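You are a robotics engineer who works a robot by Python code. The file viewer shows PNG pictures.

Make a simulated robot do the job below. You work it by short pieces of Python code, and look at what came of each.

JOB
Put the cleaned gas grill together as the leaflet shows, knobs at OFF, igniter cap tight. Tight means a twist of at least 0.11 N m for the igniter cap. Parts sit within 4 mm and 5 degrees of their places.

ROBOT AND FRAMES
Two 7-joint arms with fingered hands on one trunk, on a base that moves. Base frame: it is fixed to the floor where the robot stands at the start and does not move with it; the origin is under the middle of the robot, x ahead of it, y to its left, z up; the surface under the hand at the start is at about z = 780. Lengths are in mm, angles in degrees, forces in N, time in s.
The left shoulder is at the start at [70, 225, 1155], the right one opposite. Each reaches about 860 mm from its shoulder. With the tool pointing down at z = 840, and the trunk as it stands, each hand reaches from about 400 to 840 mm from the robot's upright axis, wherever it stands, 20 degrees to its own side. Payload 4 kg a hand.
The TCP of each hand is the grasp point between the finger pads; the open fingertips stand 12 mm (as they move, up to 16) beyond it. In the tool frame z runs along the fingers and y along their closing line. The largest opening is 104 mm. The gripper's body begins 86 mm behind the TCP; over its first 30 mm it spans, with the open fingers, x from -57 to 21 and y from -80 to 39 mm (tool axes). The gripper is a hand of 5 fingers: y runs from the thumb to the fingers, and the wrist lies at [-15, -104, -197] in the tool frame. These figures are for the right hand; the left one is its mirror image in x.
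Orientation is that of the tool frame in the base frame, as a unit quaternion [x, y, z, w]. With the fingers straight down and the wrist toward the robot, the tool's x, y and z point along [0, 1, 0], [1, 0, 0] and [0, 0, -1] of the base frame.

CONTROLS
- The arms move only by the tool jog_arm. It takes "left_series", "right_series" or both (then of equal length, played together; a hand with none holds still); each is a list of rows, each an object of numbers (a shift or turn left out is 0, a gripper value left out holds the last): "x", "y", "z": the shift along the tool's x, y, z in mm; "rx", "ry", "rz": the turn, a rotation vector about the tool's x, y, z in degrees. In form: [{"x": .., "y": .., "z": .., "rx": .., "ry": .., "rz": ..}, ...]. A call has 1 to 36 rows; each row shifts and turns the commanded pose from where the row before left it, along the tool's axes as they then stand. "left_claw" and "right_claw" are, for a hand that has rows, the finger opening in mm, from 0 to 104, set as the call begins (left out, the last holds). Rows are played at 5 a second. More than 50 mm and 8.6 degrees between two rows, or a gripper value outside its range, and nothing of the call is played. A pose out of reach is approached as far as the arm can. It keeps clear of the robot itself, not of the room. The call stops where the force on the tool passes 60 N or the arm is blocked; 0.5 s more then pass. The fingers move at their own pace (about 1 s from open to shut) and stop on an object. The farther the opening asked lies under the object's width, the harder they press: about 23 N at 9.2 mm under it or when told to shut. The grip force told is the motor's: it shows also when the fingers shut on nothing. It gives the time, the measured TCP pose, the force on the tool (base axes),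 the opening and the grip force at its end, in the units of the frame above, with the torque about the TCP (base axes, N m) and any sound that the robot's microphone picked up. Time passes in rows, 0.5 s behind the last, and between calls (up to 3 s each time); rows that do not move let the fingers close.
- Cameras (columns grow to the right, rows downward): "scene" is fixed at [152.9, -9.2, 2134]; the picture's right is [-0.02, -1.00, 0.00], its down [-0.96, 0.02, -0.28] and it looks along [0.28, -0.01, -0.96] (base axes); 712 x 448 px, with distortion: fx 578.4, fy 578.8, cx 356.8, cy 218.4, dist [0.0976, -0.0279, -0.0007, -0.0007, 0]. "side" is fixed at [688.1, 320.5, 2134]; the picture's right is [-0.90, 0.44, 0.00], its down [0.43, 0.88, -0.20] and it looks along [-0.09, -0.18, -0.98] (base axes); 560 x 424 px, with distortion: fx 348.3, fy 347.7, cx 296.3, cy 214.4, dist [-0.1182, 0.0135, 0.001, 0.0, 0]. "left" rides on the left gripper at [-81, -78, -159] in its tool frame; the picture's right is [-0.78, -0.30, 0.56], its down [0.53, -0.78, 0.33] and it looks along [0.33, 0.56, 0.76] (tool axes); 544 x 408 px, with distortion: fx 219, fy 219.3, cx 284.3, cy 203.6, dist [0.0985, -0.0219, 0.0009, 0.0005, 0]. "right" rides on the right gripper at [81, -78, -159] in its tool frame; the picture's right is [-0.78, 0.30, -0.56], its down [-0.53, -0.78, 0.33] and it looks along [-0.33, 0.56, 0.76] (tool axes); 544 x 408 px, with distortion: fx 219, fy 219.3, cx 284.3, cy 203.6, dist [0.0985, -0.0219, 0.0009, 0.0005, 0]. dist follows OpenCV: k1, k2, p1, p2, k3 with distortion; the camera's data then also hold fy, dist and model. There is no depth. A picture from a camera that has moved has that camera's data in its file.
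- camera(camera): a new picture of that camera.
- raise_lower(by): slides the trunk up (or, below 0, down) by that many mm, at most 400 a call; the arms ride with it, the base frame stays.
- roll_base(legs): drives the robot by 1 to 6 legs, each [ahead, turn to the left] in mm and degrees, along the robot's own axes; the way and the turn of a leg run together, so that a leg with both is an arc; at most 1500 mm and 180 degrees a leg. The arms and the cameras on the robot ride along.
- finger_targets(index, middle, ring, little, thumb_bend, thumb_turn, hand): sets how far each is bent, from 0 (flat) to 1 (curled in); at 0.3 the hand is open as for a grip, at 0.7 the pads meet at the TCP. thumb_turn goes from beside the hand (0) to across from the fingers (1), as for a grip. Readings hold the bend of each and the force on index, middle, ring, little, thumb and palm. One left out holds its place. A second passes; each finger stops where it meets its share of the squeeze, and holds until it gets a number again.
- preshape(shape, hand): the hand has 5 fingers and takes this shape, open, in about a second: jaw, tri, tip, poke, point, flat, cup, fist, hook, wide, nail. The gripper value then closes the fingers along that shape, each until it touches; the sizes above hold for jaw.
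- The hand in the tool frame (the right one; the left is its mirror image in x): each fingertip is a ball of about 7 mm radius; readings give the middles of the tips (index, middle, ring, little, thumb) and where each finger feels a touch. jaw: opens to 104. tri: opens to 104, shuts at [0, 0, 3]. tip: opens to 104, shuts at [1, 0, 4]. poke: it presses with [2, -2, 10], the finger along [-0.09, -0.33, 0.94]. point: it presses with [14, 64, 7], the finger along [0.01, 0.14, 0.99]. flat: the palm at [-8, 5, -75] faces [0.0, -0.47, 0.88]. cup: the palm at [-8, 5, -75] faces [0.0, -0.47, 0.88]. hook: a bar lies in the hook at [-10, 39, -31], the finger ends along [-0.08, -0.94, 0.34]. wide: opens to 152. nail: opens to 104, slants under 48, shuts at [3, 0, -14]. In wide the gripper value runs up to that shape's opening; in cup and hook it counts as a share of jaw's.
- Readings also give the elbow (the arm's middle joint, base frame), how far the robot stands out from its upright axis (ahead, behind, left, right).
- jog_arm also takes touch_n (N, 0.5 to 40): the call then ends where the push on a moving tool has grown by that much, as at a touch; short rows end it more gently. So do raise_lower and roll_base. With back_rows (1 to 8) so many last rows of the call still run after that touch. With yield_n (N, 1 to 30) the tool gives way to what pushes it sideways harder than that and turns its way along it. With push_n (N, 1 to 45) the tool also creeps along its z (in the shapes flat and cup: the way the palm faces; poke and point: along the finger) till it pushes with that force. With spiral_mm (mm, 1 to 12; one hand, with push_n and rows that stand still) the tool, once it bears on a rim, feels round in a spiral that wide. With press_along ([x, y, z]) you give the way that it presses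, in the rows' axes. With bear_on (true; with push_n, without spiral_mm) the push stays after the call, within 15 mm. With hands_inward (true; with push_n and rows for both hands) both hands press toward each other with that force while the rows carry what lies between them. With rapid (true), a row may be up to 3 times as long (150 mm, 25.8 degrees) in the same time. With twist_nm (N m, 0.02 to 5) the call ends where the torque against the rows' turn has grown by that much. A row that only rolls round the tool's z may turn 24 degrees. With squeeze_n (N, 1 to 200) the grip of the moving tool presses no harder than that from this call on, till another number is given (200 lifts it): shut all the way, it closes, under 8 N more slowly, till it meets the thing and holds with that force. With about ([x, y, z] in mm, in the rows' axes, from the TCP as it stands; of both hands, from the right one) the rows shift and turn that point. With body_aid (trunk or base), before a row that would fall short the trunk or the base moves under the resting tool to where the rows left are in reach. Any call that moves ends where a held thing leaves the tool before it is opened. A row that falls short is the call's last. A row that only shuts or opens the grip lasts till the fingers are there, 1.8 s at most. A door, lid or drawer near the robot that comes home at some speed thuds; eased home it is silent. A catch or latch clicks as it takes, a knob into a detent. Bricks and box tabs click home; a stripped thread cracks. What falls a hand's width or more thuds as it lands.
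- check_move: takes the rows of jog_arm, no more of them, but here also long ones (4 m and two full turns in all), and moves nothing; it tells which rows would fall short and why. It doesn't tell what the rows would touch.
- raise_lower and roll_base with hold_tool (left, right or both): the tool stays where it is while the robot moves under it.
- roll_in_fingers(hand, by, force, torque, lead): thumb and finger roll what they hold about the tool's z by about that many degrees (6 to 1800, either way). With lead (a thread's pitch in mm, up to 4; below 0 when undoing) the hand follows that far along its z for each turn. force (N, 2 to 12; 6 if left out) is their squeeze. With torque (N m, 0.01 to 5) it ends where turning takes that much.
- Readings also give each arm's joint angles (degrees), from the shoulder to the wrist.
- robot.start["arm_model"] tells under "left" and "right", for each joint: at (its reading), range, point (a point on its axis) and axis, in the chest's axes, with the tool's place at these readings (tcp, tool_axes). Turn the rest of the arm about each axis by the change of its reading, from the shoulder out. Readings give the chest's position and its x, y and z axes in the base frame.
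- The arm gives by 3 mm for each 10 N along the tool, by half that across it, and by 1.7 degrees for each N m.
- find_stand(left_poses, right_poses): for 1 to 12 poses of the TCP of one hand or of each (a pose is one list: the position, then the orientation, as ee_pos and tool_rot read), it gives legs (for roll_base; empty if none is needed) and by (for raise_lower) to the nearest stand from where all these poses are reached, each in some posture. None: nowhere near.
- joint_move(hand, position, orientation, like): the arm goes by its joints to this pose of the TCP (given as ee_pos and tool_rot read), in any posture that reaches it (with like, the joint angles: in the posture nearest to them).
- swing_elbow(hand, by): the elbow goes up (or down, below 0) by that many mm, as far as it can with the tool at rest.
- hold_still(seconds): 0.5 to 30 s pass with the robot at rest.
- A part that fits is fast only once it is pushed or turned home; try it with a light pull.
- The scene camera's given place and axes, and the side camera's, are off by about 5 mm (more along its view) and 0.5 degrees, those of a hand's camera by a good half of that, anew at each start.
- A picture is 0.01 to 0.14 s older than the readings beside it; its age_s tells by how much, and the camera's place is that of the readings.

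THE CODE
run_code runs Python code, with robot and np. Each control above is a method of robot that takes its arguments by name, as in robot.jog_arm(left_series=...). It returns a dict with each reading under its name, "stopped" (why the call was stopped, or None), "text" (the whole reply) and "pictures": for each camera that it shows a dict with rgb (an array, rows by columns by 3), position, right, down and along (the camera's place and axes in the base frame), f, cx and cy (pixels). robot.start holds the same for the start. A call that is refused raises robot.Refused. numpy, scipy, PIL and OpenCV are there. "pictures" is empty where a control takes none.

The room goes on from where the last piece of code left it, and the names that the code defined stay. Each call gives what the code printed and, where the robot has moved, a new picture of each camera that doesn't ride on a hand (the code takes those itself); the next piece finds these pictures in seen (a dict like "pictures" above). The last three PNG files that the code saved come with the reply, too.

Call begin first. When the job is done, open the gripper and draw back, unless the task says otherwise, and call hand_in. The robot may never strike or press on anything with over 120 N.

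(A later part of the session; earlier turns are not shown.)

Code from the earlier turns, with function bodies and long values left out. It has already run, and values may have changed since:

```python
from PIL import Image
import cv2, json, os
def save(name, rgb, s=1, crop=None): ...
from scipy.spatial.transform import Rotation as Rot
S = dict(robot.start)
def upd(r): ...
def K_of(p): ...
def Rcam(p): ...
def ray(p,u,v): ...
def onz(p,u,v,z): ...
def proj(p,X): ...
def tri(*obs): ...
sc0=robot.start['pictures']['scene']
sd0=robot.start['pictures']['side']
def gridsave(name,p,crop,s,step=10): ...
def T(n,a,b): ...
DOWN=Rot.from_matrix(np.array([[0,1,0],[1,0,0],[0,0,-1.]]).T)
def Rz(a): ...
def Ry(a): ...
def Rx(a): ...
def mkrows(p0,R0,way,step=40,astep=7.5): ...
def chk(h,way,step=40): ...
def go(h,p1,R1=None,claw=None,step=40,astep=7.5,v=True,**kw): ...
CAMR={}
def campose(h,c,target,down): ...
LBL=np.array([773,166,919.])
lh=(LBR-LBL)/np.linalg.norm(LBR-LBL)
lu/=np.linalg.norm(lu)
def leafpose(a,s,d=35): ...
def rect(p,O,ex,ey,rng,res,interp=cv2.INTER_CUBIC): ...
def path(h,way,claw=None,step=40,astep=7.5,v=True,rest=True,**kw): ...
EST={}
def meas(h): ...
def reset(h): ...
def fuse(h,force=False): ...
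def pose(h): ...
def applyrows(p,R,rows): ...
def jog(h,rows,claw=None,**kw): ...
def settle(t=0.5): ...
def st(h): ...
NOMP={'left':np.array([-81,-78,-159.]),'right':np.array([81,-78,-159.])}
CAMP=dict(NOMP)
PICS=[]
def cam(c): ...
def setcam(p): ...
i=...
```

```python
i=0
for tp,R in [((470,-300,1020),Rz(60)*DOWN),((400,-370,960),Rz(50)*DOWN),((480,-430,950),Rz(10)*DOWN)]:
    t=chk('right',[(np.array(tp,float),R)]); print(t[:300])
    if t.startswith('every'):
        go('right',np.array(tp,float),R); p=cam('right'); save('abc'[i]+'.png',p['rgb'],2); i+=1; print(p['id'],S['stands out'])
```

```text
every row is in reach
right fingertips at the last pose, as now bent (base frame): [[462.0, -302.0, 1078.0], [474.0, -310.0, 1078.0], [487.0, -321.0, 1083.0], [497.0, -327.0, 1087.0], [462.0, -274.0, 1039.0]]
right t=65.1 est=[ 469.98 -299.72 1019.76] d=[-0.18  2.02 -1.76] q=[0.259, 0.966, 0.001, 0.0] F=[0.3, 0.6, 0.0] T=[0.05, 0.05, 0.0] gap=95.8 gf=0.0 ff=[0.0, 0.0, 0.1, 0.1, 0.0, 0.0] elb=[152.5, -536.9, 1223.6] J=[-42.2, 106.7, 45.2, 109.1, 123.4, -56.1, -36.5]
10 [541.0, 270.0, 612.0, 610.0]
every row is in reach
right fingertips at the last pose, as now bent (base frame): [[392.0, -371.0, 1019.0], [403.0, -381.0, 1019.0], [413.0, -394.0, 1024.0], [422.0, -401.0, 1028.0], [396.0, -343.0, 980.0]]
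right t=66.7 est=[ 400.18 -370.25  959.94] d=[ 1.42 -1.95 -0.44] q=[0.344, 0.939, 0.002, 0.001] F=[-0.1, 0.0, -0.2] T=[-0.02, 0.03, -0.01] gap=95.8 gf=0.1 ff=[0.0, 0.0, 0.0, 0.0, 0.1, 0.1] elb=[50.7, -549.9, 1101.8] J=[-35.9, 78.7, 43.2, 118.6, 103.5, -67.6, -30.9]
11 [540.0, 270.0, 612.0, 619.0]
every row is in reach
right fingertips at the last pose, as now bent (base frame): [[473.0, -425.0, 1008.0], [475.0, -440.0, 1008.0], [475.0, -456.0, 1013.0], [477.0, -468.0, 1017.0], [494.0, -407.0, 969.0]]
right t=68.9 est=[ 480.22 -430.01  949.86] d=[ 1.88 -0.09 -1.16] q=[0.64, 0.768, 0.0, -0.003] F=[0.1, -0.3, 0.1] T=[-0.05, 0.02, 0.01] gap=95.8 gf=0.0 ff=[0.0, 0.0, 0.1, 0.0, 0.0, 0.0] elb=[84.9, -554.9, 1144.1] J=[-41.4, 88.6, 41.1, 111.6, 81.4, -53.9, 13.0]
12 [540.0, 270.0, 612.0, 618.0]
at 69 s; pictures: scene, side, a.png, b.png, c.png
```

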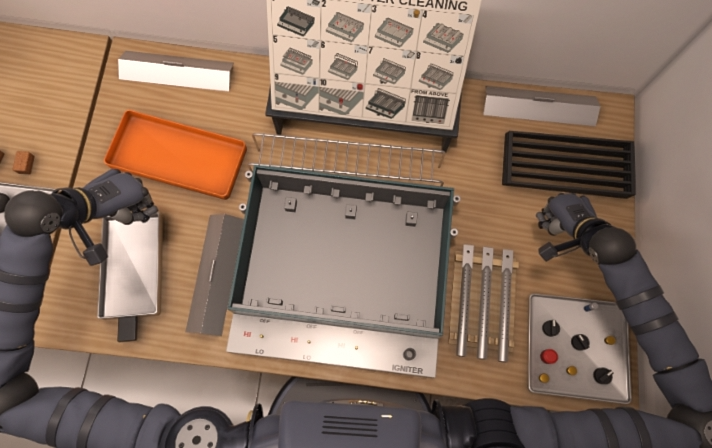

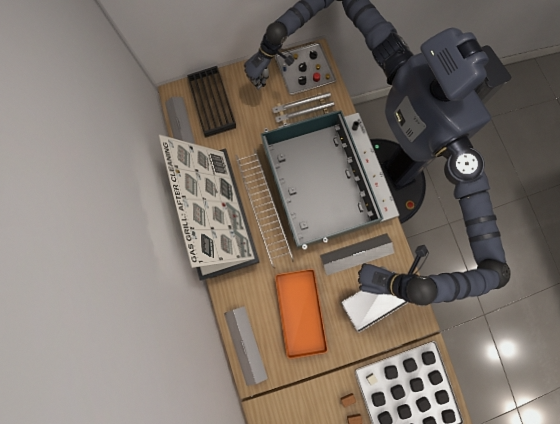

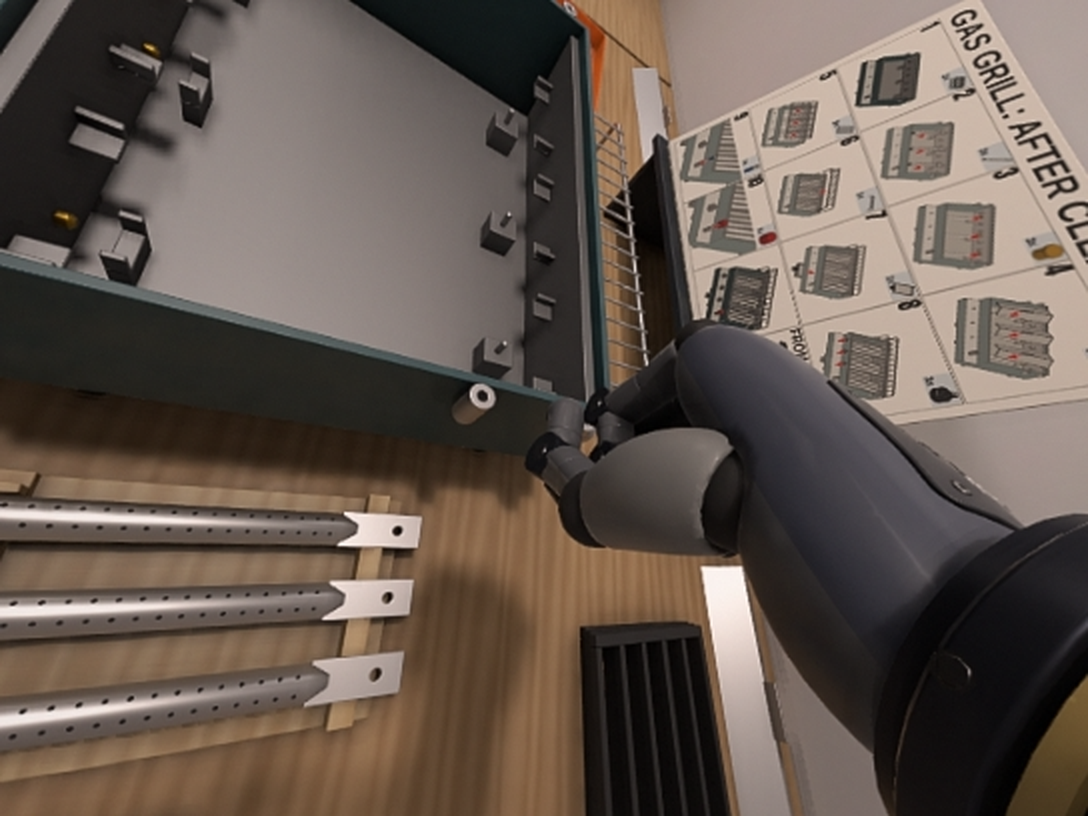

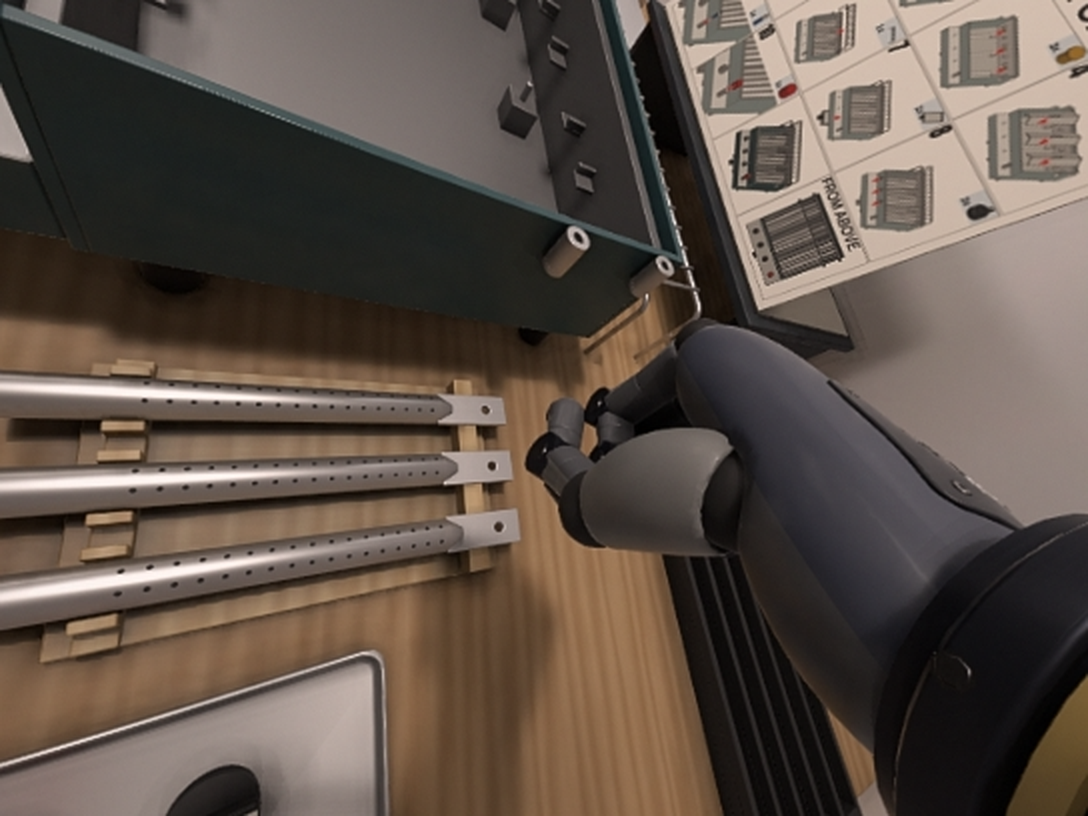

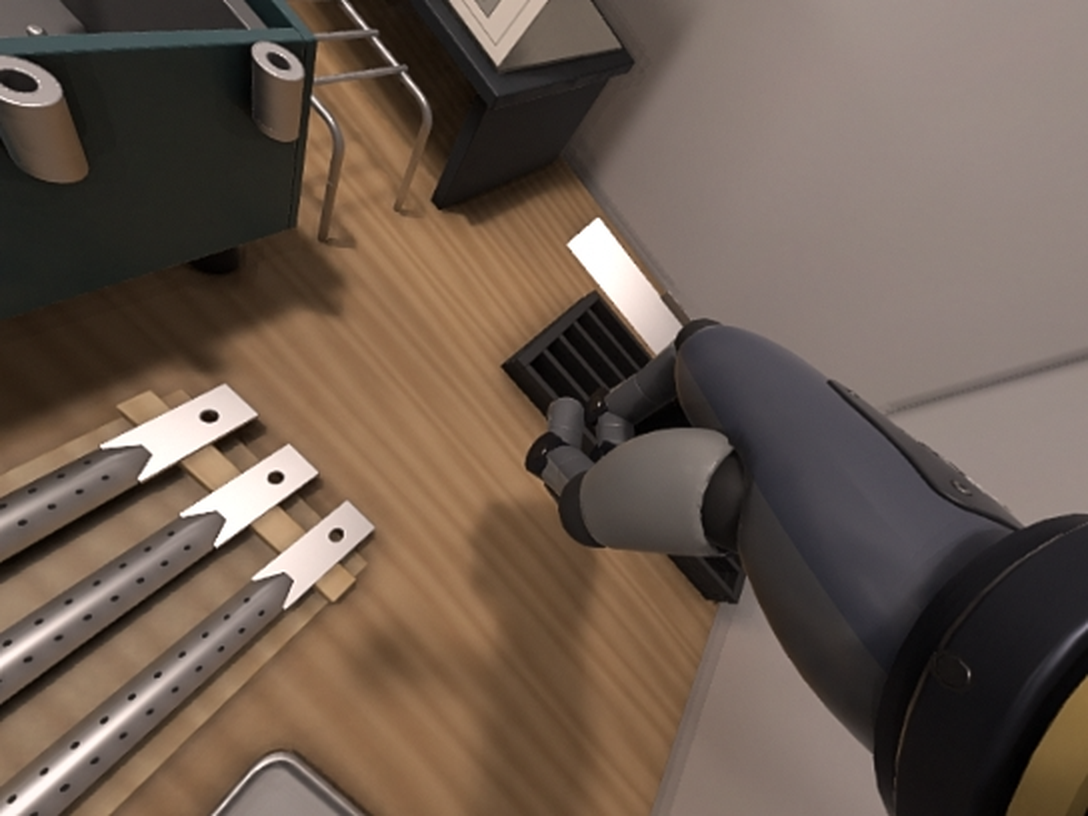

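```python
scA=cam('scene'); sdA=cam('side'); print(scA['id'],sdA['id'])
M2={0:dict(RB=(996,98),LB=(527,677),LF=(592,799),sR=(935,306),sM=(792,468),sL=(672,614),cBR=(942,111),cBL=(519,638),lTL=(134,319)),
1:dict(RB=(648,122),RF=(728,89),LB=(524,612),LF=(609,652),sR=(686,241),sM=(659,370),sL=(626,517),lTL=(36,466),lTR=(253,55),cBR=(626,138),cBL=(508,588)),
2:dict(RB=(687,210),RF=(771,209),LB=(456,691),LF=(512,768),sR=(700,338),sM=(638,472),sL=(575,608),lTL=(67,462),lTR=(296,60),h2=(848,212),h3=(868,173),cBR=(663,221),cBL=(448,663)),
3:dict(RB=(482,253),RF=(544,199),sR=(573,333),sL=(700,670),cBR=(468,271)),
4:dict(RB=(487,278),RF=(574,214),sR=(604,388),sM=(676,582),h3=(604,185),cBR=(465,304)),
5:dict(RB=(453,231),RF=(505,196),LB=(403,745),LF=(491,755),v3=(863,229),v2=(924,370),v1=(1022,572),cBR=(439,243),cBL=(387,727),cFR=(724,52),cFL=(984,803)),
7:dict(RB=(503,626),RF=(377,741),sL=(139,160),sM=(254,353),sR=(359,538),h1=(362,776),lTR=(1029,281),cBR=(524,588)),
8:dict(LF=(451,32),LB=(525,80),RF=(458,579),RB=(568,568),sL=(473,191),sM=(477,313),sR=(480,461),h1=(382,675),h2=(374,755),lTL=(942,52),cBL=(545,99)),
9:dict(LF=(634,205),LB=(690,260),sR=(452,650),sL=(596,334),cBL=(701,280),v2=(166,70),v1=(290,23)),
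10:dict(RF=(482,396),sL=(513,111),sM=(509,215),sR=(505,343),h1=(397,531),h2=(387,597),h3=(375,674),cBL=(587,27)),
11:dict(RF=(577,238),RB=(665,266),h1=(485,409),h2=(492,465),h3=(498,526),sM=(530,84),cBR=(684,260)),
12:dict(RF=(15,80),RB=(279,61),h1=(208,416),h2=(276,477),h3=(336,535),cBR=(316,37))}
def blob(p,u,v,r=3,dark=True):
    g=np.asarray(p['rgb']).astype(float).mean(2)
    for _ in range(3):
        ys,xs=np.mgrid[int(round(v))-r-1:int(round(v))+r+2,int(round(u))-r-1:int(round(u))+r+2]
        ok=(ys>=0)&(xs>=0)&(ys<g.shape[0])&(xs<g.shape[1])&((ys-v)**2+(xs-u)**2<=r*r); ys,xs=ys[ok],xs[ok]
        w=g[ys,xs]; w=-w if dark else w; w=np.clip(w-(w.max()+w.min())/2,0,None); u,v=(w*xs).sum()/w.sum(),(w*ys).sum()/w.sum()
    return u,v
OBS=[]
for i,d in M2.items():
    for k,(X,Y) in d.items():
        u,v=X/2-.25,Y/2-.25; s=0.7
        if k[0]=='h': u,v=blob(PICS[i],u,v,5 if i in(8,10,12) else 4); s=0.3
        OBS.append((i,k,u,v,s))
for k,uv in dict(LB=(248,174),LF=(242,206.5),RB=(456,198),RF=(453.5,231.5),h1=(467.2,251),h2=(487,253),h3=(506.7,255.5)).items():
    u,v=blob(scA,*uv,2 if k[0]!='h' else 3); OBS.append((scA['id'],k,u,v,0.3))
for k,uv in dict(sL=(288.7,202),sM=(349.5,209.5),sR=(411,216.5),cBR=(452.7,187.2),cFR=(441.7,334.3),cFL=(227,306.5),v1=(260.5,335.2),v2=(308,341),v3=(355.5,346.7)).items(): OBS.append((scA['id'],k,*uv,0.7))
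for k,uv in dict(LF=(325,239.3),LB=(304,245.8),cBR=(261.3,133.3),cFR=(340.5,110.5),lTL=(192,266.5),lTR=(158.7,134.5)).items(): OBS.append((sdA['id'],k,*uv,0.7))
# leaflet patches
def gray(a): return cv2.GaussianBlur(a.astype(np.float32).mean(2),(0,0),1.0)
RES=0.7; RNG=(-20,440,-20,320)
def handmask(p):
    m=np.full(p['rgb'].shape,255,np.uint8)
    if p['cam']=='left': cv2.fillPoly(m,[np.array([(0,240),(85,245),(170,175),(225,152),(305,190),(318,228),(295,275),(222,282),(165,360),(160,408),(0,408)])],(0,0,0))
    if p['cam']=='right': cv2.fillPoly(m,[np.array([(544,250),(505,250),(415,180),(345,152),(268,195),(255,230),(283,280),(370,285),(432,375),(432,408),(544,408)])],(0,0,0))
    q=dict(p); q['rgb']=m; return rect(q,LBL,lh,lu,RNG,RES,cv2.INTER_NEAREST)[...,0]>0
ids=[0,1,2,5,7,8,10,11,scA['id'],sdA['id']]
RI={i:gray(rect(PICS[i],LBL,lh,lu,RNG,RES)) for i in ids}; RM={i:handmask(PICS[i]) for i in ids}
hw=30;sw=22;cnt={i:0 for i in ids}
for a in (55,155,258,360):
  for b in (50,135,220,272):
    cx=int((a-RNG[0])/RES);cy=int((RNG[3]-b)/RES); h=hw if b<260 else 20
    ok=[i for i in ids if RM[i][max(cy-h-10,0):cy+h+10,cx-hw-25:cx+hw+25].all()]
    if len(ok)<3: continue
    ref=[i for i in (0,7,8,2,1,10,11,5) if i in ok][0]; W=hw+18
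    Tm=RI[ref][cy-h:cy+h+1,cx-W:cx+W+1]
    for i in ok:
        x0=max(cx-W-sw,0);y0=max(cy-h-sw,0)
        C=cv2.matchTemplate(RI[i][y0:cy+h+sw+1,x0:cx+W+sw+1],Tm,cv2.TM_CCOEFF_NORMED); _,mx,_,(px,py)=cv2.minMaxLoc(C)
        if mx<0.8 or px in(0,C.shape[1]-1) or py in(0,C.shape[0]-1): continue
        dx=.5*(C[py,px-1]-C[py,px+1])/(C[py,px-1]-2*mx+C[py,px+1]); dy=.5*(C[py-1,px]-C[py+1,px])/(C[py-1,px]-2*mx+C[py+1,px])
        X=LBL+lh*(RNG[0]+(x0+px+dx+W)*RES)+lu*(RNG[3]-(y0+py+dy+h)*RES)
        OBS.append((i,f'p{a}_{b}',*proj(PICS[i],X)[0],0.25)); cnt[i]+=1
print(cnt)
from scipy.optimize import least_squares
CAMR0={h:Rot.from_matrix(np.array(m).T) for h,m in {'left':CAMR['left'].as_matrix().T,'right':CAMR['right'].as_matrix().T}.items()}
FIX0={'scene':(np.array(sc0['position']),Rcam(sc0)),'side':(np.array(sd0['position']),Rcam(sd0))}
def BA(OBS,apply=True,sp=0.8,sr=0.12):
    from collections import Counter
    c=Counter(o[1] for o in OBS); OB=[o for o in OBS if c[o[1]]>=2]
    names=sorted({o[1] for o in OB}); pid=sorted({o[0] for o in OB if PICS[o[0]]['cam'] in('left','right')})
    X0=np.array([tri(*[(PICS[o[0]],o[2],o[3]) for o in OB if o[1]==n])[0] for n in names])
    cams=['left','right','scene','side']; byp={i:[o for o in OB if o[0]==i] for i in {o[0] for o in OB}}
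    idx={i:[names.index(o[1]) for o in v] for i,v in byp.items()}; uv={i:np.array([o[2:4] for o in v]) for i,v in byp.items()}; sg={i:np.array([o[4] for o in v])[:,None] for i,v in byp.items()}
    def cp(x,i):
        p=PICS[i]; c=x[6*cams.index(p['cam']):][:6]
        if p['cam'] in FIX0: return FIX0[p['cam']][0]+c[:3],FIX0[p['cam']][1]@cv2.Rodrigues(np.radians(c[3:]))[0]
        d=x[24+6*pid.index(i):][:6]; R=cv2.Rodrigues(np.radians(d[3:]))[0]@p['R'].as_matrix()
        return p['P']+d[:3]+R@(NOMP[p['cam']]+c[:3]),R@CAMR0[p['cam']].as_matrix()@cv2.Rodrigues(np.radians(c[3:]))[0]
    def f(x,det=False):
        X=x[24+6*len(pid):].reshape(-1,3); out=[];D={}
        for i in byp:
            o,R=cp(x,i); p=PICS[i]; Xc=(X[idx[i]]-o)@R; xx=Xc[:,0]/Xc[:,2];yy=Xc[:,1]/Xc[:,2];r2=xx*xx+yy*yy;k1,k2,p1,p2,k3=p['dist'];g=1+k1*r2+k2*r2*r2
            e=np.c_[(xx*g+2*p1*xx*yy+p2*(r2+2*xx*xx))*p['f']+p['cx'],(yy*g+p1*(r2+2*yy*yy)+2*p2*xx*yy)*p['fy']+p['cy']]-uv[i]; D[i]=e; out.append((e/sg[i]).ravel())
        if det: return D
        out.append(x[:24]/np.array([3,3,3,.35,.35,.35]*2+[5,5,8,.5,.5,.5]*2)); out.append(x[24:24+6*len(pid)]/np.tile([sp]*3+[sr]*3,len(pid)))
        return np.concatenate(out)
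    s=least_squares(f,np.r_[np.zeros(24+6*len(pid)),X0.ravel()],loss='soft_l1',f_scale=2.0,max_nfev=30); x=s.x
    cov=np.linalg.inv(s.jac.T@s.jac); sd=np.sqrt(np.diag(cov))
    for j,c in enumerate(cams): print(c,x[6*j:6*j+6],'+-',sd[6*j:6*j+6])
    D=f(x,True)
    for i in sorted(D): print(i,'rms %.2f'%np.sqrt((D[i]**2).mean()),x[24+6*pid.index(i):][:6] if i in pid else '',[(byp[i][k][1],D[i][k].round(1).tolist()) for k in range(len(D[i])) if np.abs(D[i][k]).max()>1.2])
    PT=dict(zip(names,x[24+6*len(pid):].reshape(-1,3)))
    if apply:
        global FIX; FIX={}
        for j,c in enumerate(cams):
            d=x[6*j:6*j+6]
            if j<2: CAMP[c]=NOMP[c]+d[:3]; CAMR[c]=CAMR0[c]*Rot.from_rotvec(np.radians(d[3:]))
            else: M=FIX0[c][1]@cv2.Rodrigues(np.radians(d[3:]))[0]; FIX[c]=dict(position=FIX0[c][0]+d[:3],right=M[:,0],down=M[:,1],along=M[:,2])
        for p in PICS:
            if p['id'] in byp: o,R=cp(x,p['id']); p['position']=o; p['right'],p['down'],p['along']=R.T
            elif p['cam'] in FIX: p.update(FIX[p['cam']])
            else: setcam(p)
    return PT
PT=BA(OBS)
for k,v in PT.items():
    if k[0]!='p': print(k,v)
```

```text
13 14
{0: 9, 1: 10, 2: 9, 5: 4, 7: 9, 8: 9, 10: 11, 11: 6, 13: 12, 14: 13}
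left [ 1.5  -0.82 -1.35 -0.03 -0.27  0.51] +- [1.02 1.   2.07 0.13 0.12 0.13]
right [-1.36  0.77  1.81  0.11  0.21  0.2 ] +- [0.99 0.95 2.12 0.13 0.13 0.12]
scene [ 0.6   0.04  3.43  0.08  0.36 -0.38] +- [3.34 3.13 3.1  0.16 0.14 0.13]
side [-1.83  0.01  1.73  0.03 -0.05 -0.03] +- [3.6  3.31 3.7  0.17 0.17 0.18]
0 rms 0.29 [ 0.71 -0.54 -0.54  0.   -0.04 -0.11] []
1 rms 0.31 [ 1.44 -1.23 -0.71 -0.09  0.02  0.1 ] []
2 rms 0.39 [-0.92  1.26  0.07  0.07  0.11  0.07] [('cBR', [-1.2, -1.2])]
3 rms 0.38 [ 0.67 -0.28  0.46 -0.02 -0.03 -0.02] []
4 rms 0.42 [-0.01 -0.26  0.65 -0.   -0.01 -0.08] []
5 rms 0.32 [-1.85  1.72  0.12  0.02 -0.05 -0.01] [('cBR', [-0.1, 1.4])]
7 rms 0.29 [-1.28 -1.02 -0.21 -0.06  0.1   0.11] []
8 rms 0.24 [-0.85 -0.99  1.55  0.    0.01 -0.  ] []
9 rms 0.25 [-0.3   0.6   0.06  0.05 -0.01  0.01] []
10 rms 0.17 [ 0.11  1.7  -1.12  0.07  0.11 -0.01] []
11 rms 0.28 [ 1.01 -0.88  0.22 -0.01 -0.08 -0.2 ] []
12 rms 0.45 [ 0.9   0.65 -0.4  -0.03 -0.05  0.04] [('cBR', [-1.5, 0.1])]
13 rms 0.30  []
14 rms 0.15  []
LB [602.91 208.33 955.9 ]
LF [529.54 218.88 955.05]
RB [ 540.86 -240.09  954.45]
RF [ 466.72 -229.33  954.07]
cBL [622.84 196.73 954.86]
cBR [ 563.94 -234.75  954.87]
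cFL [313.45 233.94 983.85]
cFR [ 254.5  -191.18  950.53]
h1 [ 457.2  -285.89  808.31]
h2 [ 451.04 -331.42  807.06]
h3 [ 444.33 -377.05  808.69]
lTL [ 923.19  145.71 1177.47]
lTR [ 866.58 -266.79 1177.72]
sL [562.59 128.07 884.44]
sM [542.82 -11.2  884.  ]
sR [ 523.31 -150.38  884.75]
v1 [264.13 178.24 909.49]
v2 [250.39  80.63 908.82]
v3 [236.24 -17.83 909.45]
at 69 s; pictures: none, as the robot has not moved
```

```python
from PIL import ImageDraw
YAW=-7.93
gu=Rz(YAW).apply([1,0,0]); gv=Rz(YAW).apply([0,1,0]); GO=np.array([438.9,2.8,0])
def G(u,v,z): return GO+gu*u+gv*v+np.array([0,0,z])
def toG(X): d=np.array(X)-GO; return np.array([d@gu,d@gv,d[2]])
for k,v in PT.items():
    if k[0]!='p': print(k,toG(v))
def virt(p,X,half=40,n=400,up=(0,0,1)):
    "virtual pinhole view centred on X; returns image and plane axes"
    z=np.array(X,float)-p['position']; z/=np.linalg.norm(z); ey=np.array(up,float)-z*(z@np.array(up,float)); ey/=np.linalg.norm(ey); ex=np.cross(z,ey)
    return rect(p,X,ex,ey,(-half,half,-half,half),2*half/n)[:n,:n],ex,ey
VIEW={}
def multi(name,ids,X,half=40,n=400,lines=(),pts=(),up=(0,0,1),cols=3,gam=0.7):
    ims=[]
    for i in ids:
        p=PICS[i] if isinstance(i,int) else p; im,ex,ey=virt(p,X,half,n,up); VIEW[i]=(np.array(X,float),ex,ey,half,n)
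        im=Image.fromarray((255*(im/255.)**gam).astype(np.uint8)); d=ImageDraw.Draw(im); z=np.cross(ey,ex)
        def P(Y):
            o=p['position']; Y=np.array(Y,float); t=((X-o)@z)/((Y-o)@z); W=o+t*(Y-o)-X; return (W@ex+half)/(2*half)*n,(half-W@ey)/(2*half)*n
        for L in lines: d.line([P(Y) for Y in L],fill=(0,255,0))
        for Y in pts: a,b=P(Y); d.line([(a-4,b),(a+4,b)],fill=(255,0,255)); d.line([(a,b-4),(a,b+4)],fill=(255,0,255))
        d.text((3,3),str(i),fill=(255,255,0)); ims.append(im)
    rows=(len(ims)+cols-1)//cols; out=Image.new('RGB',(n*min(cols,len(ims)),n*rows))
    for k,im in enumerate(ims): out.paste(im,((k%cols)*n,(k//cols)*n)); VIEW[ids[k]]+=((k%cols)*n,(k//cols)*n)
    out.save(name); VIEW[name]={i:VIEW[i] for i in ids}
def vpt(name,*xy):
    obs=[]
    for x,y in xy:
        for i,(X,ex,ey,half,n,ox,oy) in VIEW[name].items():
            if ox<=x<ox+n and oy<=y<oy+n:
                W=X+ex*((x-ox)/n*2*half-half)+ey*(half-(y-oy)/n*2*half); obs.append((PICS[i],*proj(PICS[i],W)[0]))
    return obs
def vt(label,name,*xy):
    X,e=tri(*vpt(name,*xy)); print(label,'G',toG(X),'B',X,e); return X
def t2(label,*o):
    X,e=tri(*[(PICS[i],x/2-.25,y/2-.25) for i,x,y in o]); print(label,'G',toG(X),'B',X,e); return X
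X=t2('noz',(1,1043,374),(2,990,641),(3,989,272),(8,76,213),(9,217,239),(10,157,51))
multi('a.png',[1,2,3,8,9,10],X+gu*8+[0,0,10],65)
multi('b.png',[0,1,4,7,8,10],G(115,0,880),65)
```

```text
LB [134.08 226.19 955.9 ]
LF [ 59.97 226.51 955.05]
RB [ 134.5  -226.5   954.45]
RF [  59.58 -226.08  954.07]
cBL [155.43 217.46 954.86]
cBR [ 156.62 -218.03  954.87]
cFL [-156.14  211.62  983.85]
cFR [-155.88 -217.57  950.53]
h1 [  57.95 -283.41  808.31]
h2 [  58.14 -329.35  807.06]
h3 [  57.78 -375.47  808.69]
lTL [ 459.94  208.36 1177.47]
lTR [ 460.79 -208.01 1177.72]
sL [105.22 141.13 884.44]
sM [104.86   0.47 884.  ]
sR [ 104.74 -140.07  884.75]
v1 [-197.3   149.65  909.49]
v2 [-197.44   51.08  908.82]
v3 [-197.88  -48.39  909.45]
noz G [-136.95    1.25  873.98] B [303.43  22.93 873.98] [0.9, 0.3, 0.4, 0.5, 0.6, 0.4]
at 69 s; pictures: a.png, b.png
```

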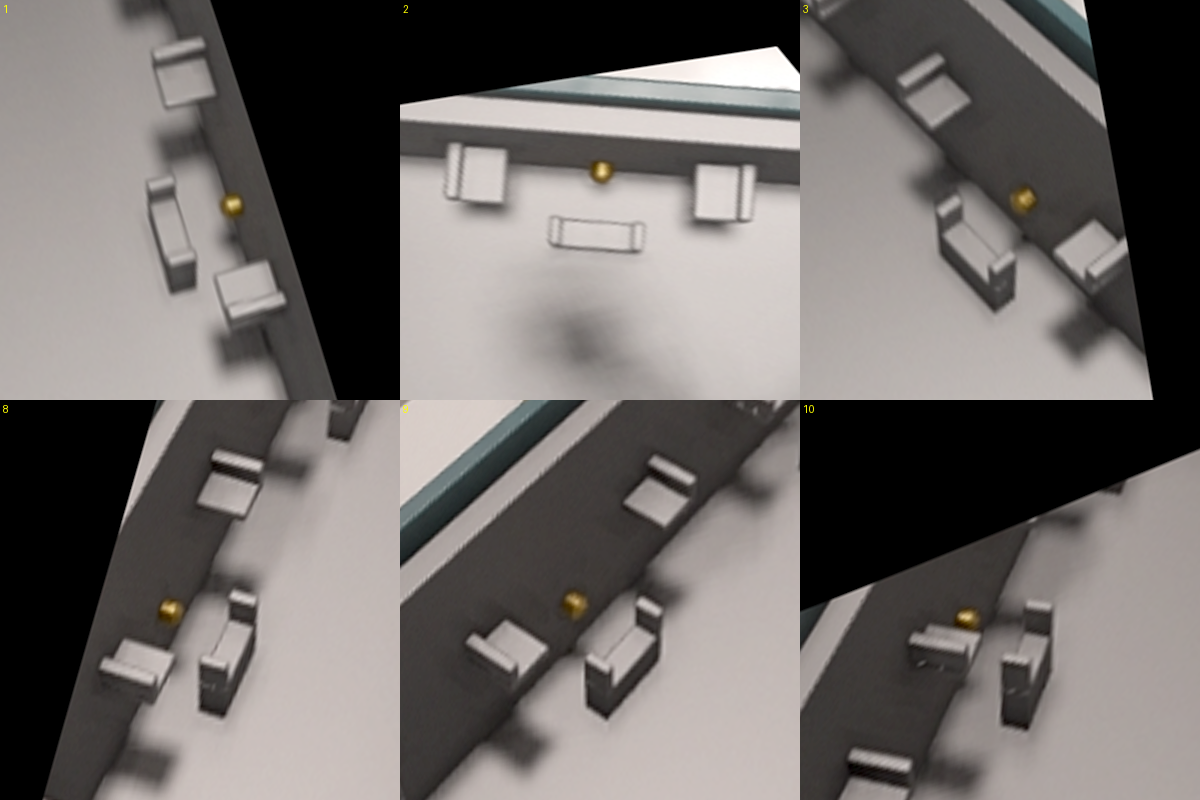

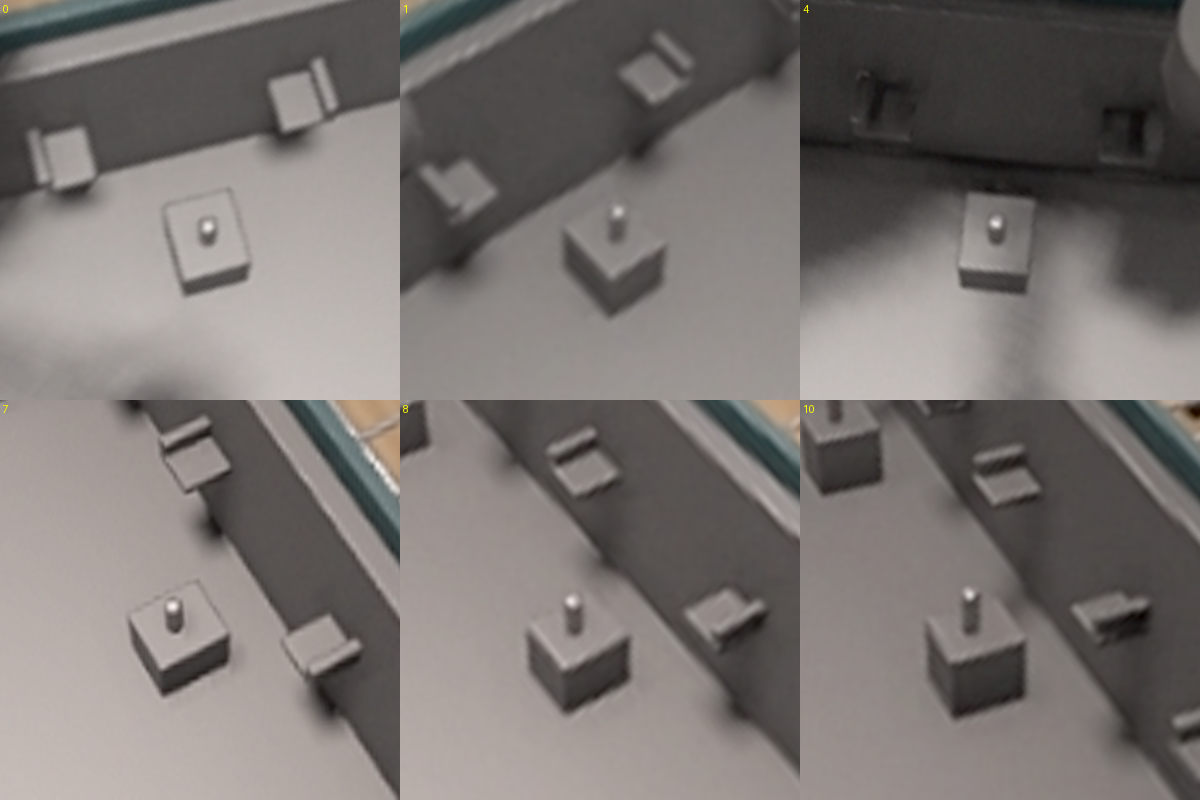

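```python
vt('cradle right lip top','a.png',(160,184),(556,233),(948,205),(214,667),(599,665),(1016,663))
vt('cradle left lip top','a.png',(182,257),(639,237),(1002,264),(243,598),(649,609),(1039,608))
vt('cradle seat','a.png',(171,228),(597,235),(975,245),(231,638),(625,650))
vt('cradle foot back left','a.png',(171,291),(997,310),(256,644),(660,661))
vt('bracket right seat inner tip','a.png',(168,107),(505,206),(933,127),(175,654),(546,650))
vt('bracket right seat inner wall','a.png',(216,96),(508,149),(970,98),(132,640),(513,621))
vt('bracket right lip top','a.png',(179,51),(454,171),(921,73),(129,673),(492,654))
vt('bracket left lip top','a.png',(256,306),(746,193),(237,462),(672,471))
vt('ped top FR','b.png',(249,263),(665,244),(1029,268),(164,672),(566,671),(953,664))
vt('ped top FL','b.png',(178,278),(613,279),(958,266),(129,622),(528,631),(926,622))
vt('ped top BR','b.png',(232,189),(1035,198),(230,632),(630,640),(1025,642))
vt('ped foot FR','b.png',(250,279),(664,281),(1026,292),(165,694),(568,713),(954,717))
vt('stud top','b.png',(208,225),(618,210),(996,222),(174,605),(573,602),(970,595))
vt('b bracket L inner tip','b.png',(96,180),(498,191),(910,139),(231,467) if 0 else (193,491),(577,498),(999,505))
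vt('b bracket L inner wall','b.png',(87,126),(231,467),(620,475),(1041,491))
vt('b bracket R lip','b.png',(326,85),(674,52),(333,658),(740,620))
# ledges
t2('front ledge R end, inner edge',(3,783,15),(5,710,80))
t2('back ledge R inner',(0,938,137),(1,633,148),(2,666,233),(4,485,310))
t2('back ledge L inner',(0,538,646) ,(2,465,665),(7,150,0)) if 0 else None
t2('floor BR',(0,947,236),(1,678,212),(2,709,288),(4,562,346),(3,549,324))
t2('floor FR',(4,935,125),(3,800,131))
multi('a.png',[8,10,11,12,13,14],G(-60,-329,815),160,up=gu)
multi('b.png',[0,1,2,4,7,3],G(148,-205,948),35)
```

```text
cradle right lip top G [-118.55  -13.37  872.06] B [319.64   5.92 872.06] [0.4, 1.1, 0.8, 0.7, 0.5, 0.8]
cradle left lip top G [-118.79   14.9   872.47] B [323.31  33.95 872.47] [0.5, 0.5, 0.5, 0.5, 0.1, 0.6]
cradle seat G [-118.2     1.17  866.58] B [321.99  20.27 866.58] [0.6, 0.1, 0.1, 1.1, 1.1]
cradle foot back left G [-114.05   16.23  845.84] B [328.18  34.61 845.84] [0.7, 0.7, 0.9, 1.4]
bracket right seat inner tip G [-125.47  -28.94  894.91] B [310.63  -8.56 894.91] [0.8, 1.5, 0.4, 0.4, 1.0]
bracket right seat inner wall G [-141.19  -28.68  895.88] B [295.11  -6.13 895.88] [1.3, 0.9, 1.3, 1.8, 1.2]
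bracket right lip top G [-133.67  -44.35  902.22] B [300.39 -22.68 902.22] [0.6, 0.3, 0.3, 0.3, 0.4]
bracket left lip top G [-133.51   46.56  902.89] B [313.09  67.33 902.89] [0.4, 0.5, 0.2, 0.4]
ped top FR G [ 94.51 -11.33 868.79] B [530.94 -21.46 868.79] [1.4, 0.2, 2.0, 0.9, 0.4, 0.7]
ped top FL G [ 93.95  11.29 868.09] B [533.51   1.02 868.09] [1.8, 0.8, 0.9, 1.8, 0.8, 1.0]
ped top BR G [119.53 -11.55 869.74] B [555.7  -25.13 869.74] [0.8, 1.4, 1.0, 1.2, 0.6]
ped foot FR G [ 94.   -11.58 846.2 ] B [530.4  -21.64 846.2 ] [1.4, 0.2, 0.7, 0.9, 0.4, 0.6]
stud top G [105.06   0.2  885.47] B [542.98 -11.5  885.47] [0.4, 0.2, 0.3, 0.5, 0.2, 0.5]
b bracket L inner tip G [127.26  30.15 894.69] B [569.1   15.11 894.69] [1.9, 1.3, 0.5, 1.8, 1.1, 0.4]
b bracket L inner wall G [143.07  29.7  896.82] B [584.7   12.47 896.82] [0.3, 0.5, 0.2, 0.4]
b bracket R lip G [134.49 -45.76 903.32] B [565.8  -61.08 903.32] [0.4, 0.3, 0.2, 0.1]
front ledge R end, inner edge G [-142.31 -207.66  944.11] B [ 269.3  -183.24  944.11] [0.8, 0.8]
back ledge R inner G [ 148.92 -208.42  947.91] B [ 557.64 -224.18  947.91] [1.9, 0.6, 0.1, 1.8]
floor BR G [ 143.73 -214.17  843.72] B [ 551.71 -229.15  843.72] [0.5, 1.5, 0.5, 0.6, 1.5]
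floor FR G [-140.15 -208.52  848.36] B [ 271.33 -184.39  848.36] [0.4, 0.4]
at 69 s; pictures: a.png, b.png
```

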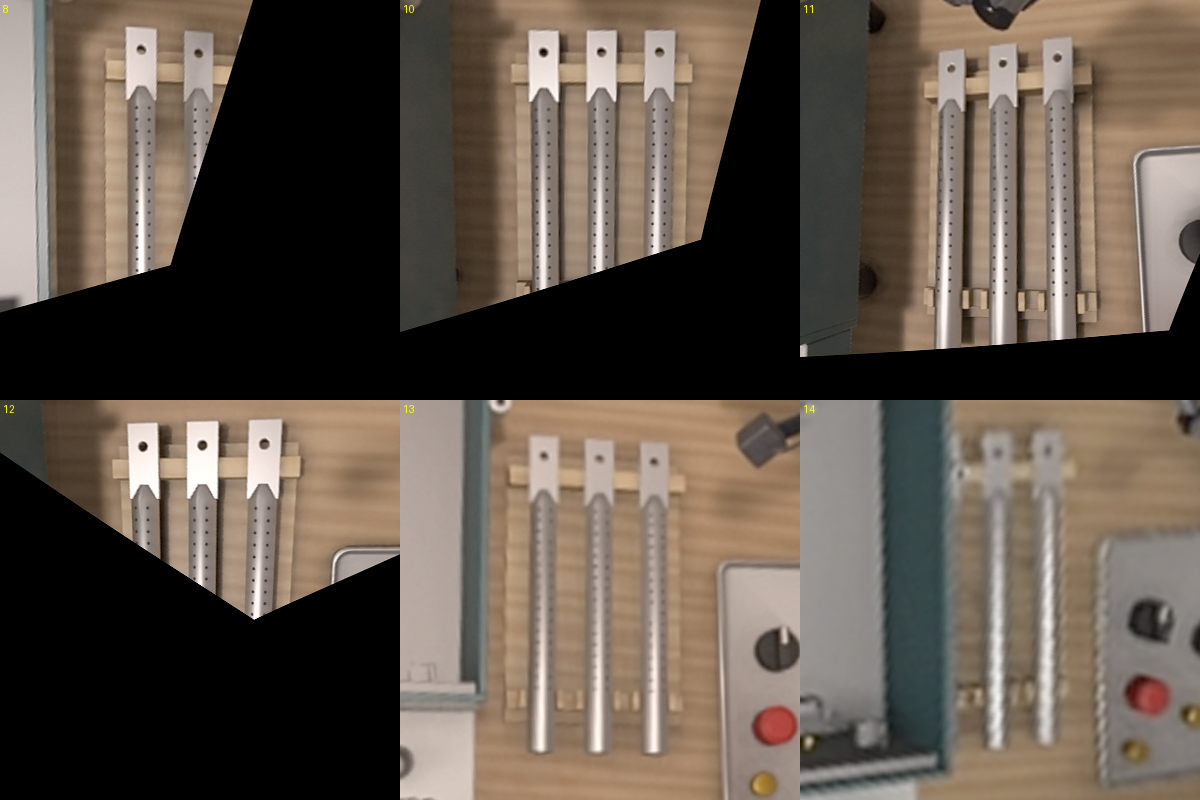

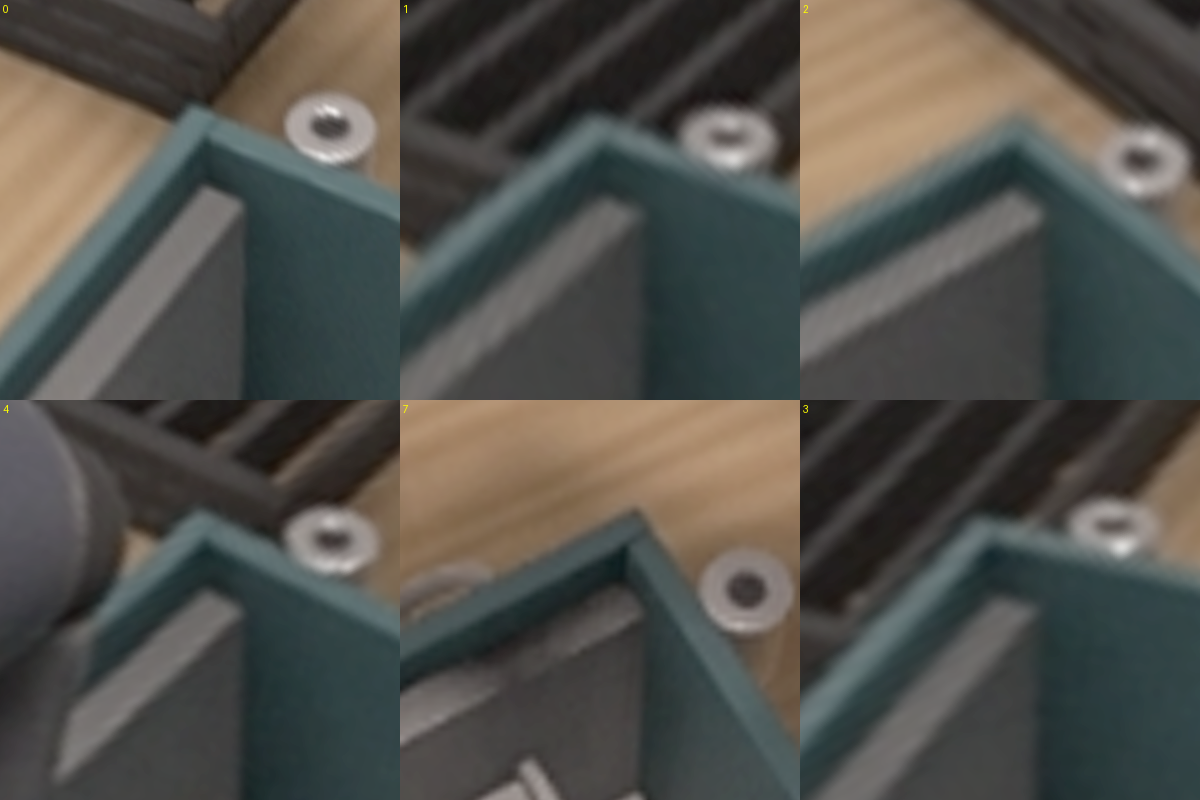

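```python
vt('ledge inner corner','b.png',(243,205),(641,212),(1046,212),(242,612),(645,612),(1038,606))
vt('ledge outer corner','b.png',(207,184),(608,197),(1018,190),(207,590),(626,582),(1003,597))
vt('rim inner corner','b.png',(208,141),(608,141),(1018,141),(207,538),(628,541),(992,540))
vt('rim outer corner','b.png',(195,103),(596,116),(1018,116),(205,511),(636,507),(978,519))
def top(name,ps,z,ur,vr,res=0.3,marks=(),lines=(),step=10,gam=0.8,cols=None):
    "top-down views in grill frame: picture up=+u, picture right=-v"
    ims=[]
    if not isinstance(ps,(list,tuple)): ps=[ps]
    for p in ps:
        if isinstance(p,int): p=PICS[p]
        a=rect(p,G(0,0,z),-gv,gu,(-vr[1],-vr[0],ur[0],ur[1]),res); im=Image.fromarray((255*(a/255.)**gam).astype(np.uint8)); d=ImageDraw.Draw(im)
        P=lambda u,v:((vr[1]-v)/res,(ur[1]-u)/res)
        lab=step*max(1,int(np.ceil(30*res/step)))
        for u in range(int(np.ceil(ur[0]/step))*step,int(ur[1])+1,step):
            y=P(u,0)[1]; d.line([(0,y),(6,y)],fill=(0,255,0)); d.line([(im.width-6,y),(im.width,y)],fill=(0,255,0))
            if u%lab==0: d.text((8,y-5),str(u),fill=(0,255,0))
        for v in range(int(np.ceil(vr[0]/step))*step,int(vr[1])+1,step):
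            x=P(0,v)[0]; d.line([(x,0),(x,6)],fill=(0,255,0)); d.line([(x,im.height-6),(x,im.height)],fill=(0,255,0))
            if v%lab==0: d.text((x-10,8),str(v),fill=(0,255,0))
        for u,v in marks: x,y=P(u,v); d.line([(x-5,y),(x+5,y)],fill=(255,0,255)); d.line([(x,y-5),(x,y+5)],fill=(255,0,255))
        for L in lines: d.line([P(*q) for q in L],fill=(0,255,255))
        d.text((im.width-25,im.height-20),str(p.get('id','')),fill=(255,255,0)); ims.append(im)
    cols=cols or len(ims); w,h=ims[0].size; out=Image.new('RGB',((w+4)*cols,(h+4)*((len(ims)+cols-1)//cols)))
    for k,im in enumerate(ims): out.paste(im,((k%cols)*(w+4),(k//cols)*(h+4)))
    out.save(name)
top('a.png',[13,11],812,(-200,90),(-400,-255),0.27)
top('b.png',[12,10],808,(10,90),(-400,-260),0.2,cols=1)
```

```text
ledge inner corner G [ 143.52 -211.64  943.6 ] B [ 551.85 -226.62  943.6 ] [0.5, 0.3, 0.5, 0.7, 0.3, 0.5]
ledge outer corner G [ 150.63 -211.53  944.29] B [ 558.91 -227.49  944.29] [0.4, 0.3, 0.2, 0.6, 0.3, 0.2]
rim inner corner G [ 152.29 -213.07  954.43] B [ 560.33 -229.24  954.43] [1.2, 0.6, 0.3, 0.2, 0.5, 0.9]
rim outer corner G [ 157.19 -217.59  955.44] B [ 564.57 -234.4   955.44] [1.0, 0.1, 1.1, 0.7, 0.2, 0.8]
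at 69 s; pictures: a.png, b.png
```

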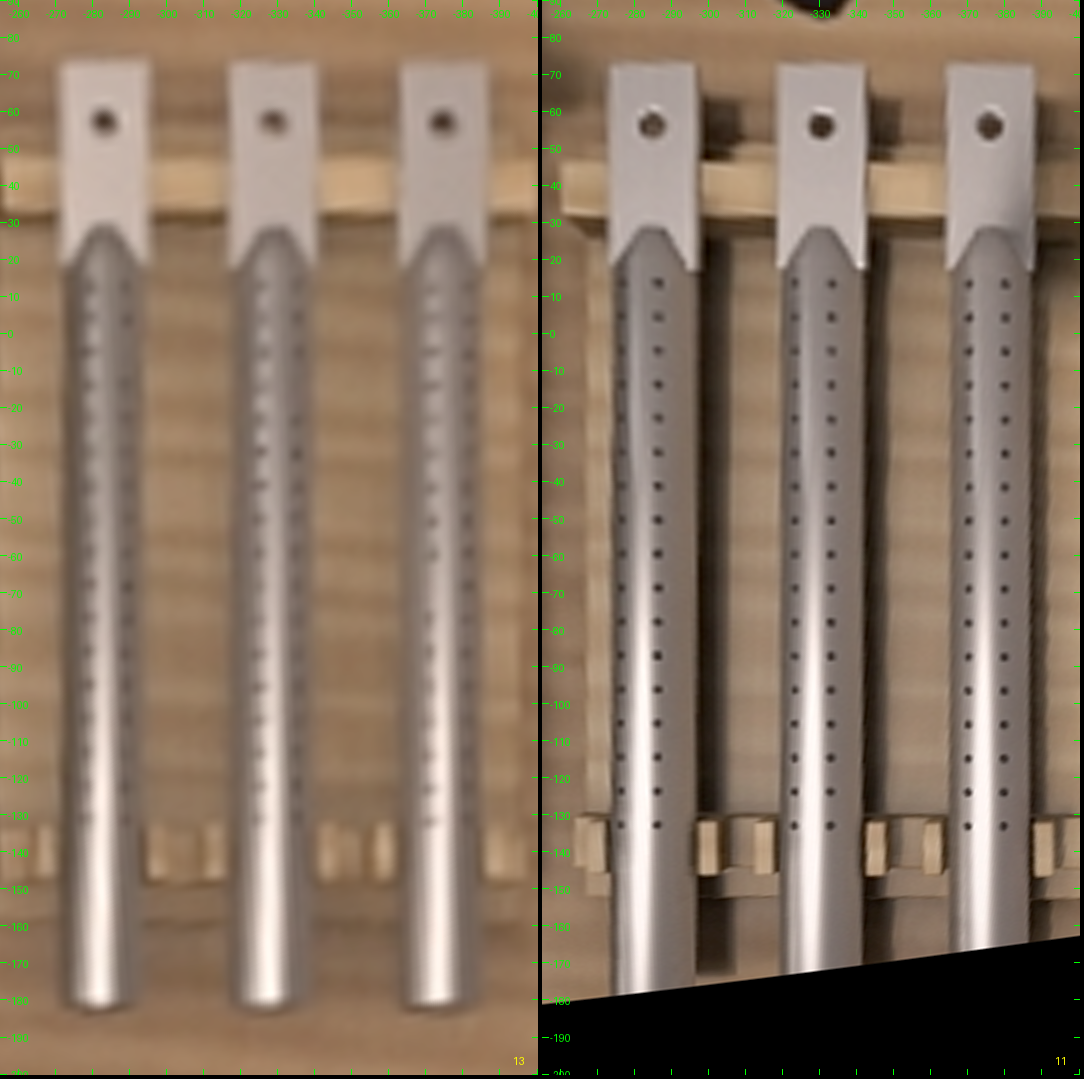

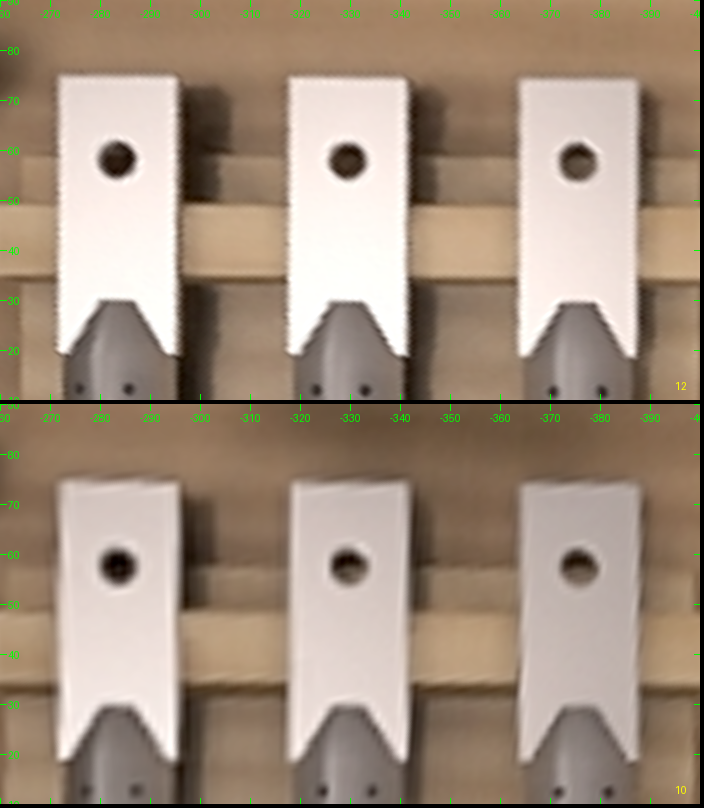

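```python
RB=Rz(YAW+90)*DOWN
upd(robot.preshape(shape='jaw',hand='right')); settle()
way=[(G(-50,-329,1000),RB)]
print(chk('right',way+[(G(-50,-329,812),RB)])[:400])
path('right',way,claw=36); print(S['right_fingertips'],S['stands out'])
p=cam('right'); save('a.png',p['rgb'],2); pb0=p
```

```text
every row is in reach
right fingertips at the last pose, as now bent (base frame): [[346.0, -258.0, 809.0], [363.0, -259.0, 808.0], [379.0, -261.0, 812.0], [394.0, -266.0, 831.0], [336.0, -375.0, 810.0]]
right t=73.3 est=[ 344.   -316.28  999.93] d=[ 0.1  -1.12 -0.63] q=[0.068, 0.998, -0.002, 0.001] F=[1.0, 0.1, 0.1] T=[0.0, 0.02, 0.0] gap=36.6 gf=0.0 ff=[0.0, 0.0, 0.0, 0.0, 0.1, 0.0] elb=[72.3, -555.2, 1130.4] J=[-32.2, 84.4, 43.8, 123.3, 121.0, -79.0, -51.9]
[[5.8, 25.9, 3.9], [-10.6, 25.2, 3.5], [-27.2, 26.8, 1.2], [-42.4, 27.9, -11.9], [0.4, -26.2, 2.3]] [540.0, 270.0, 612.0, 623.0]
at 73 s; pictures: scene, side, a.png
```

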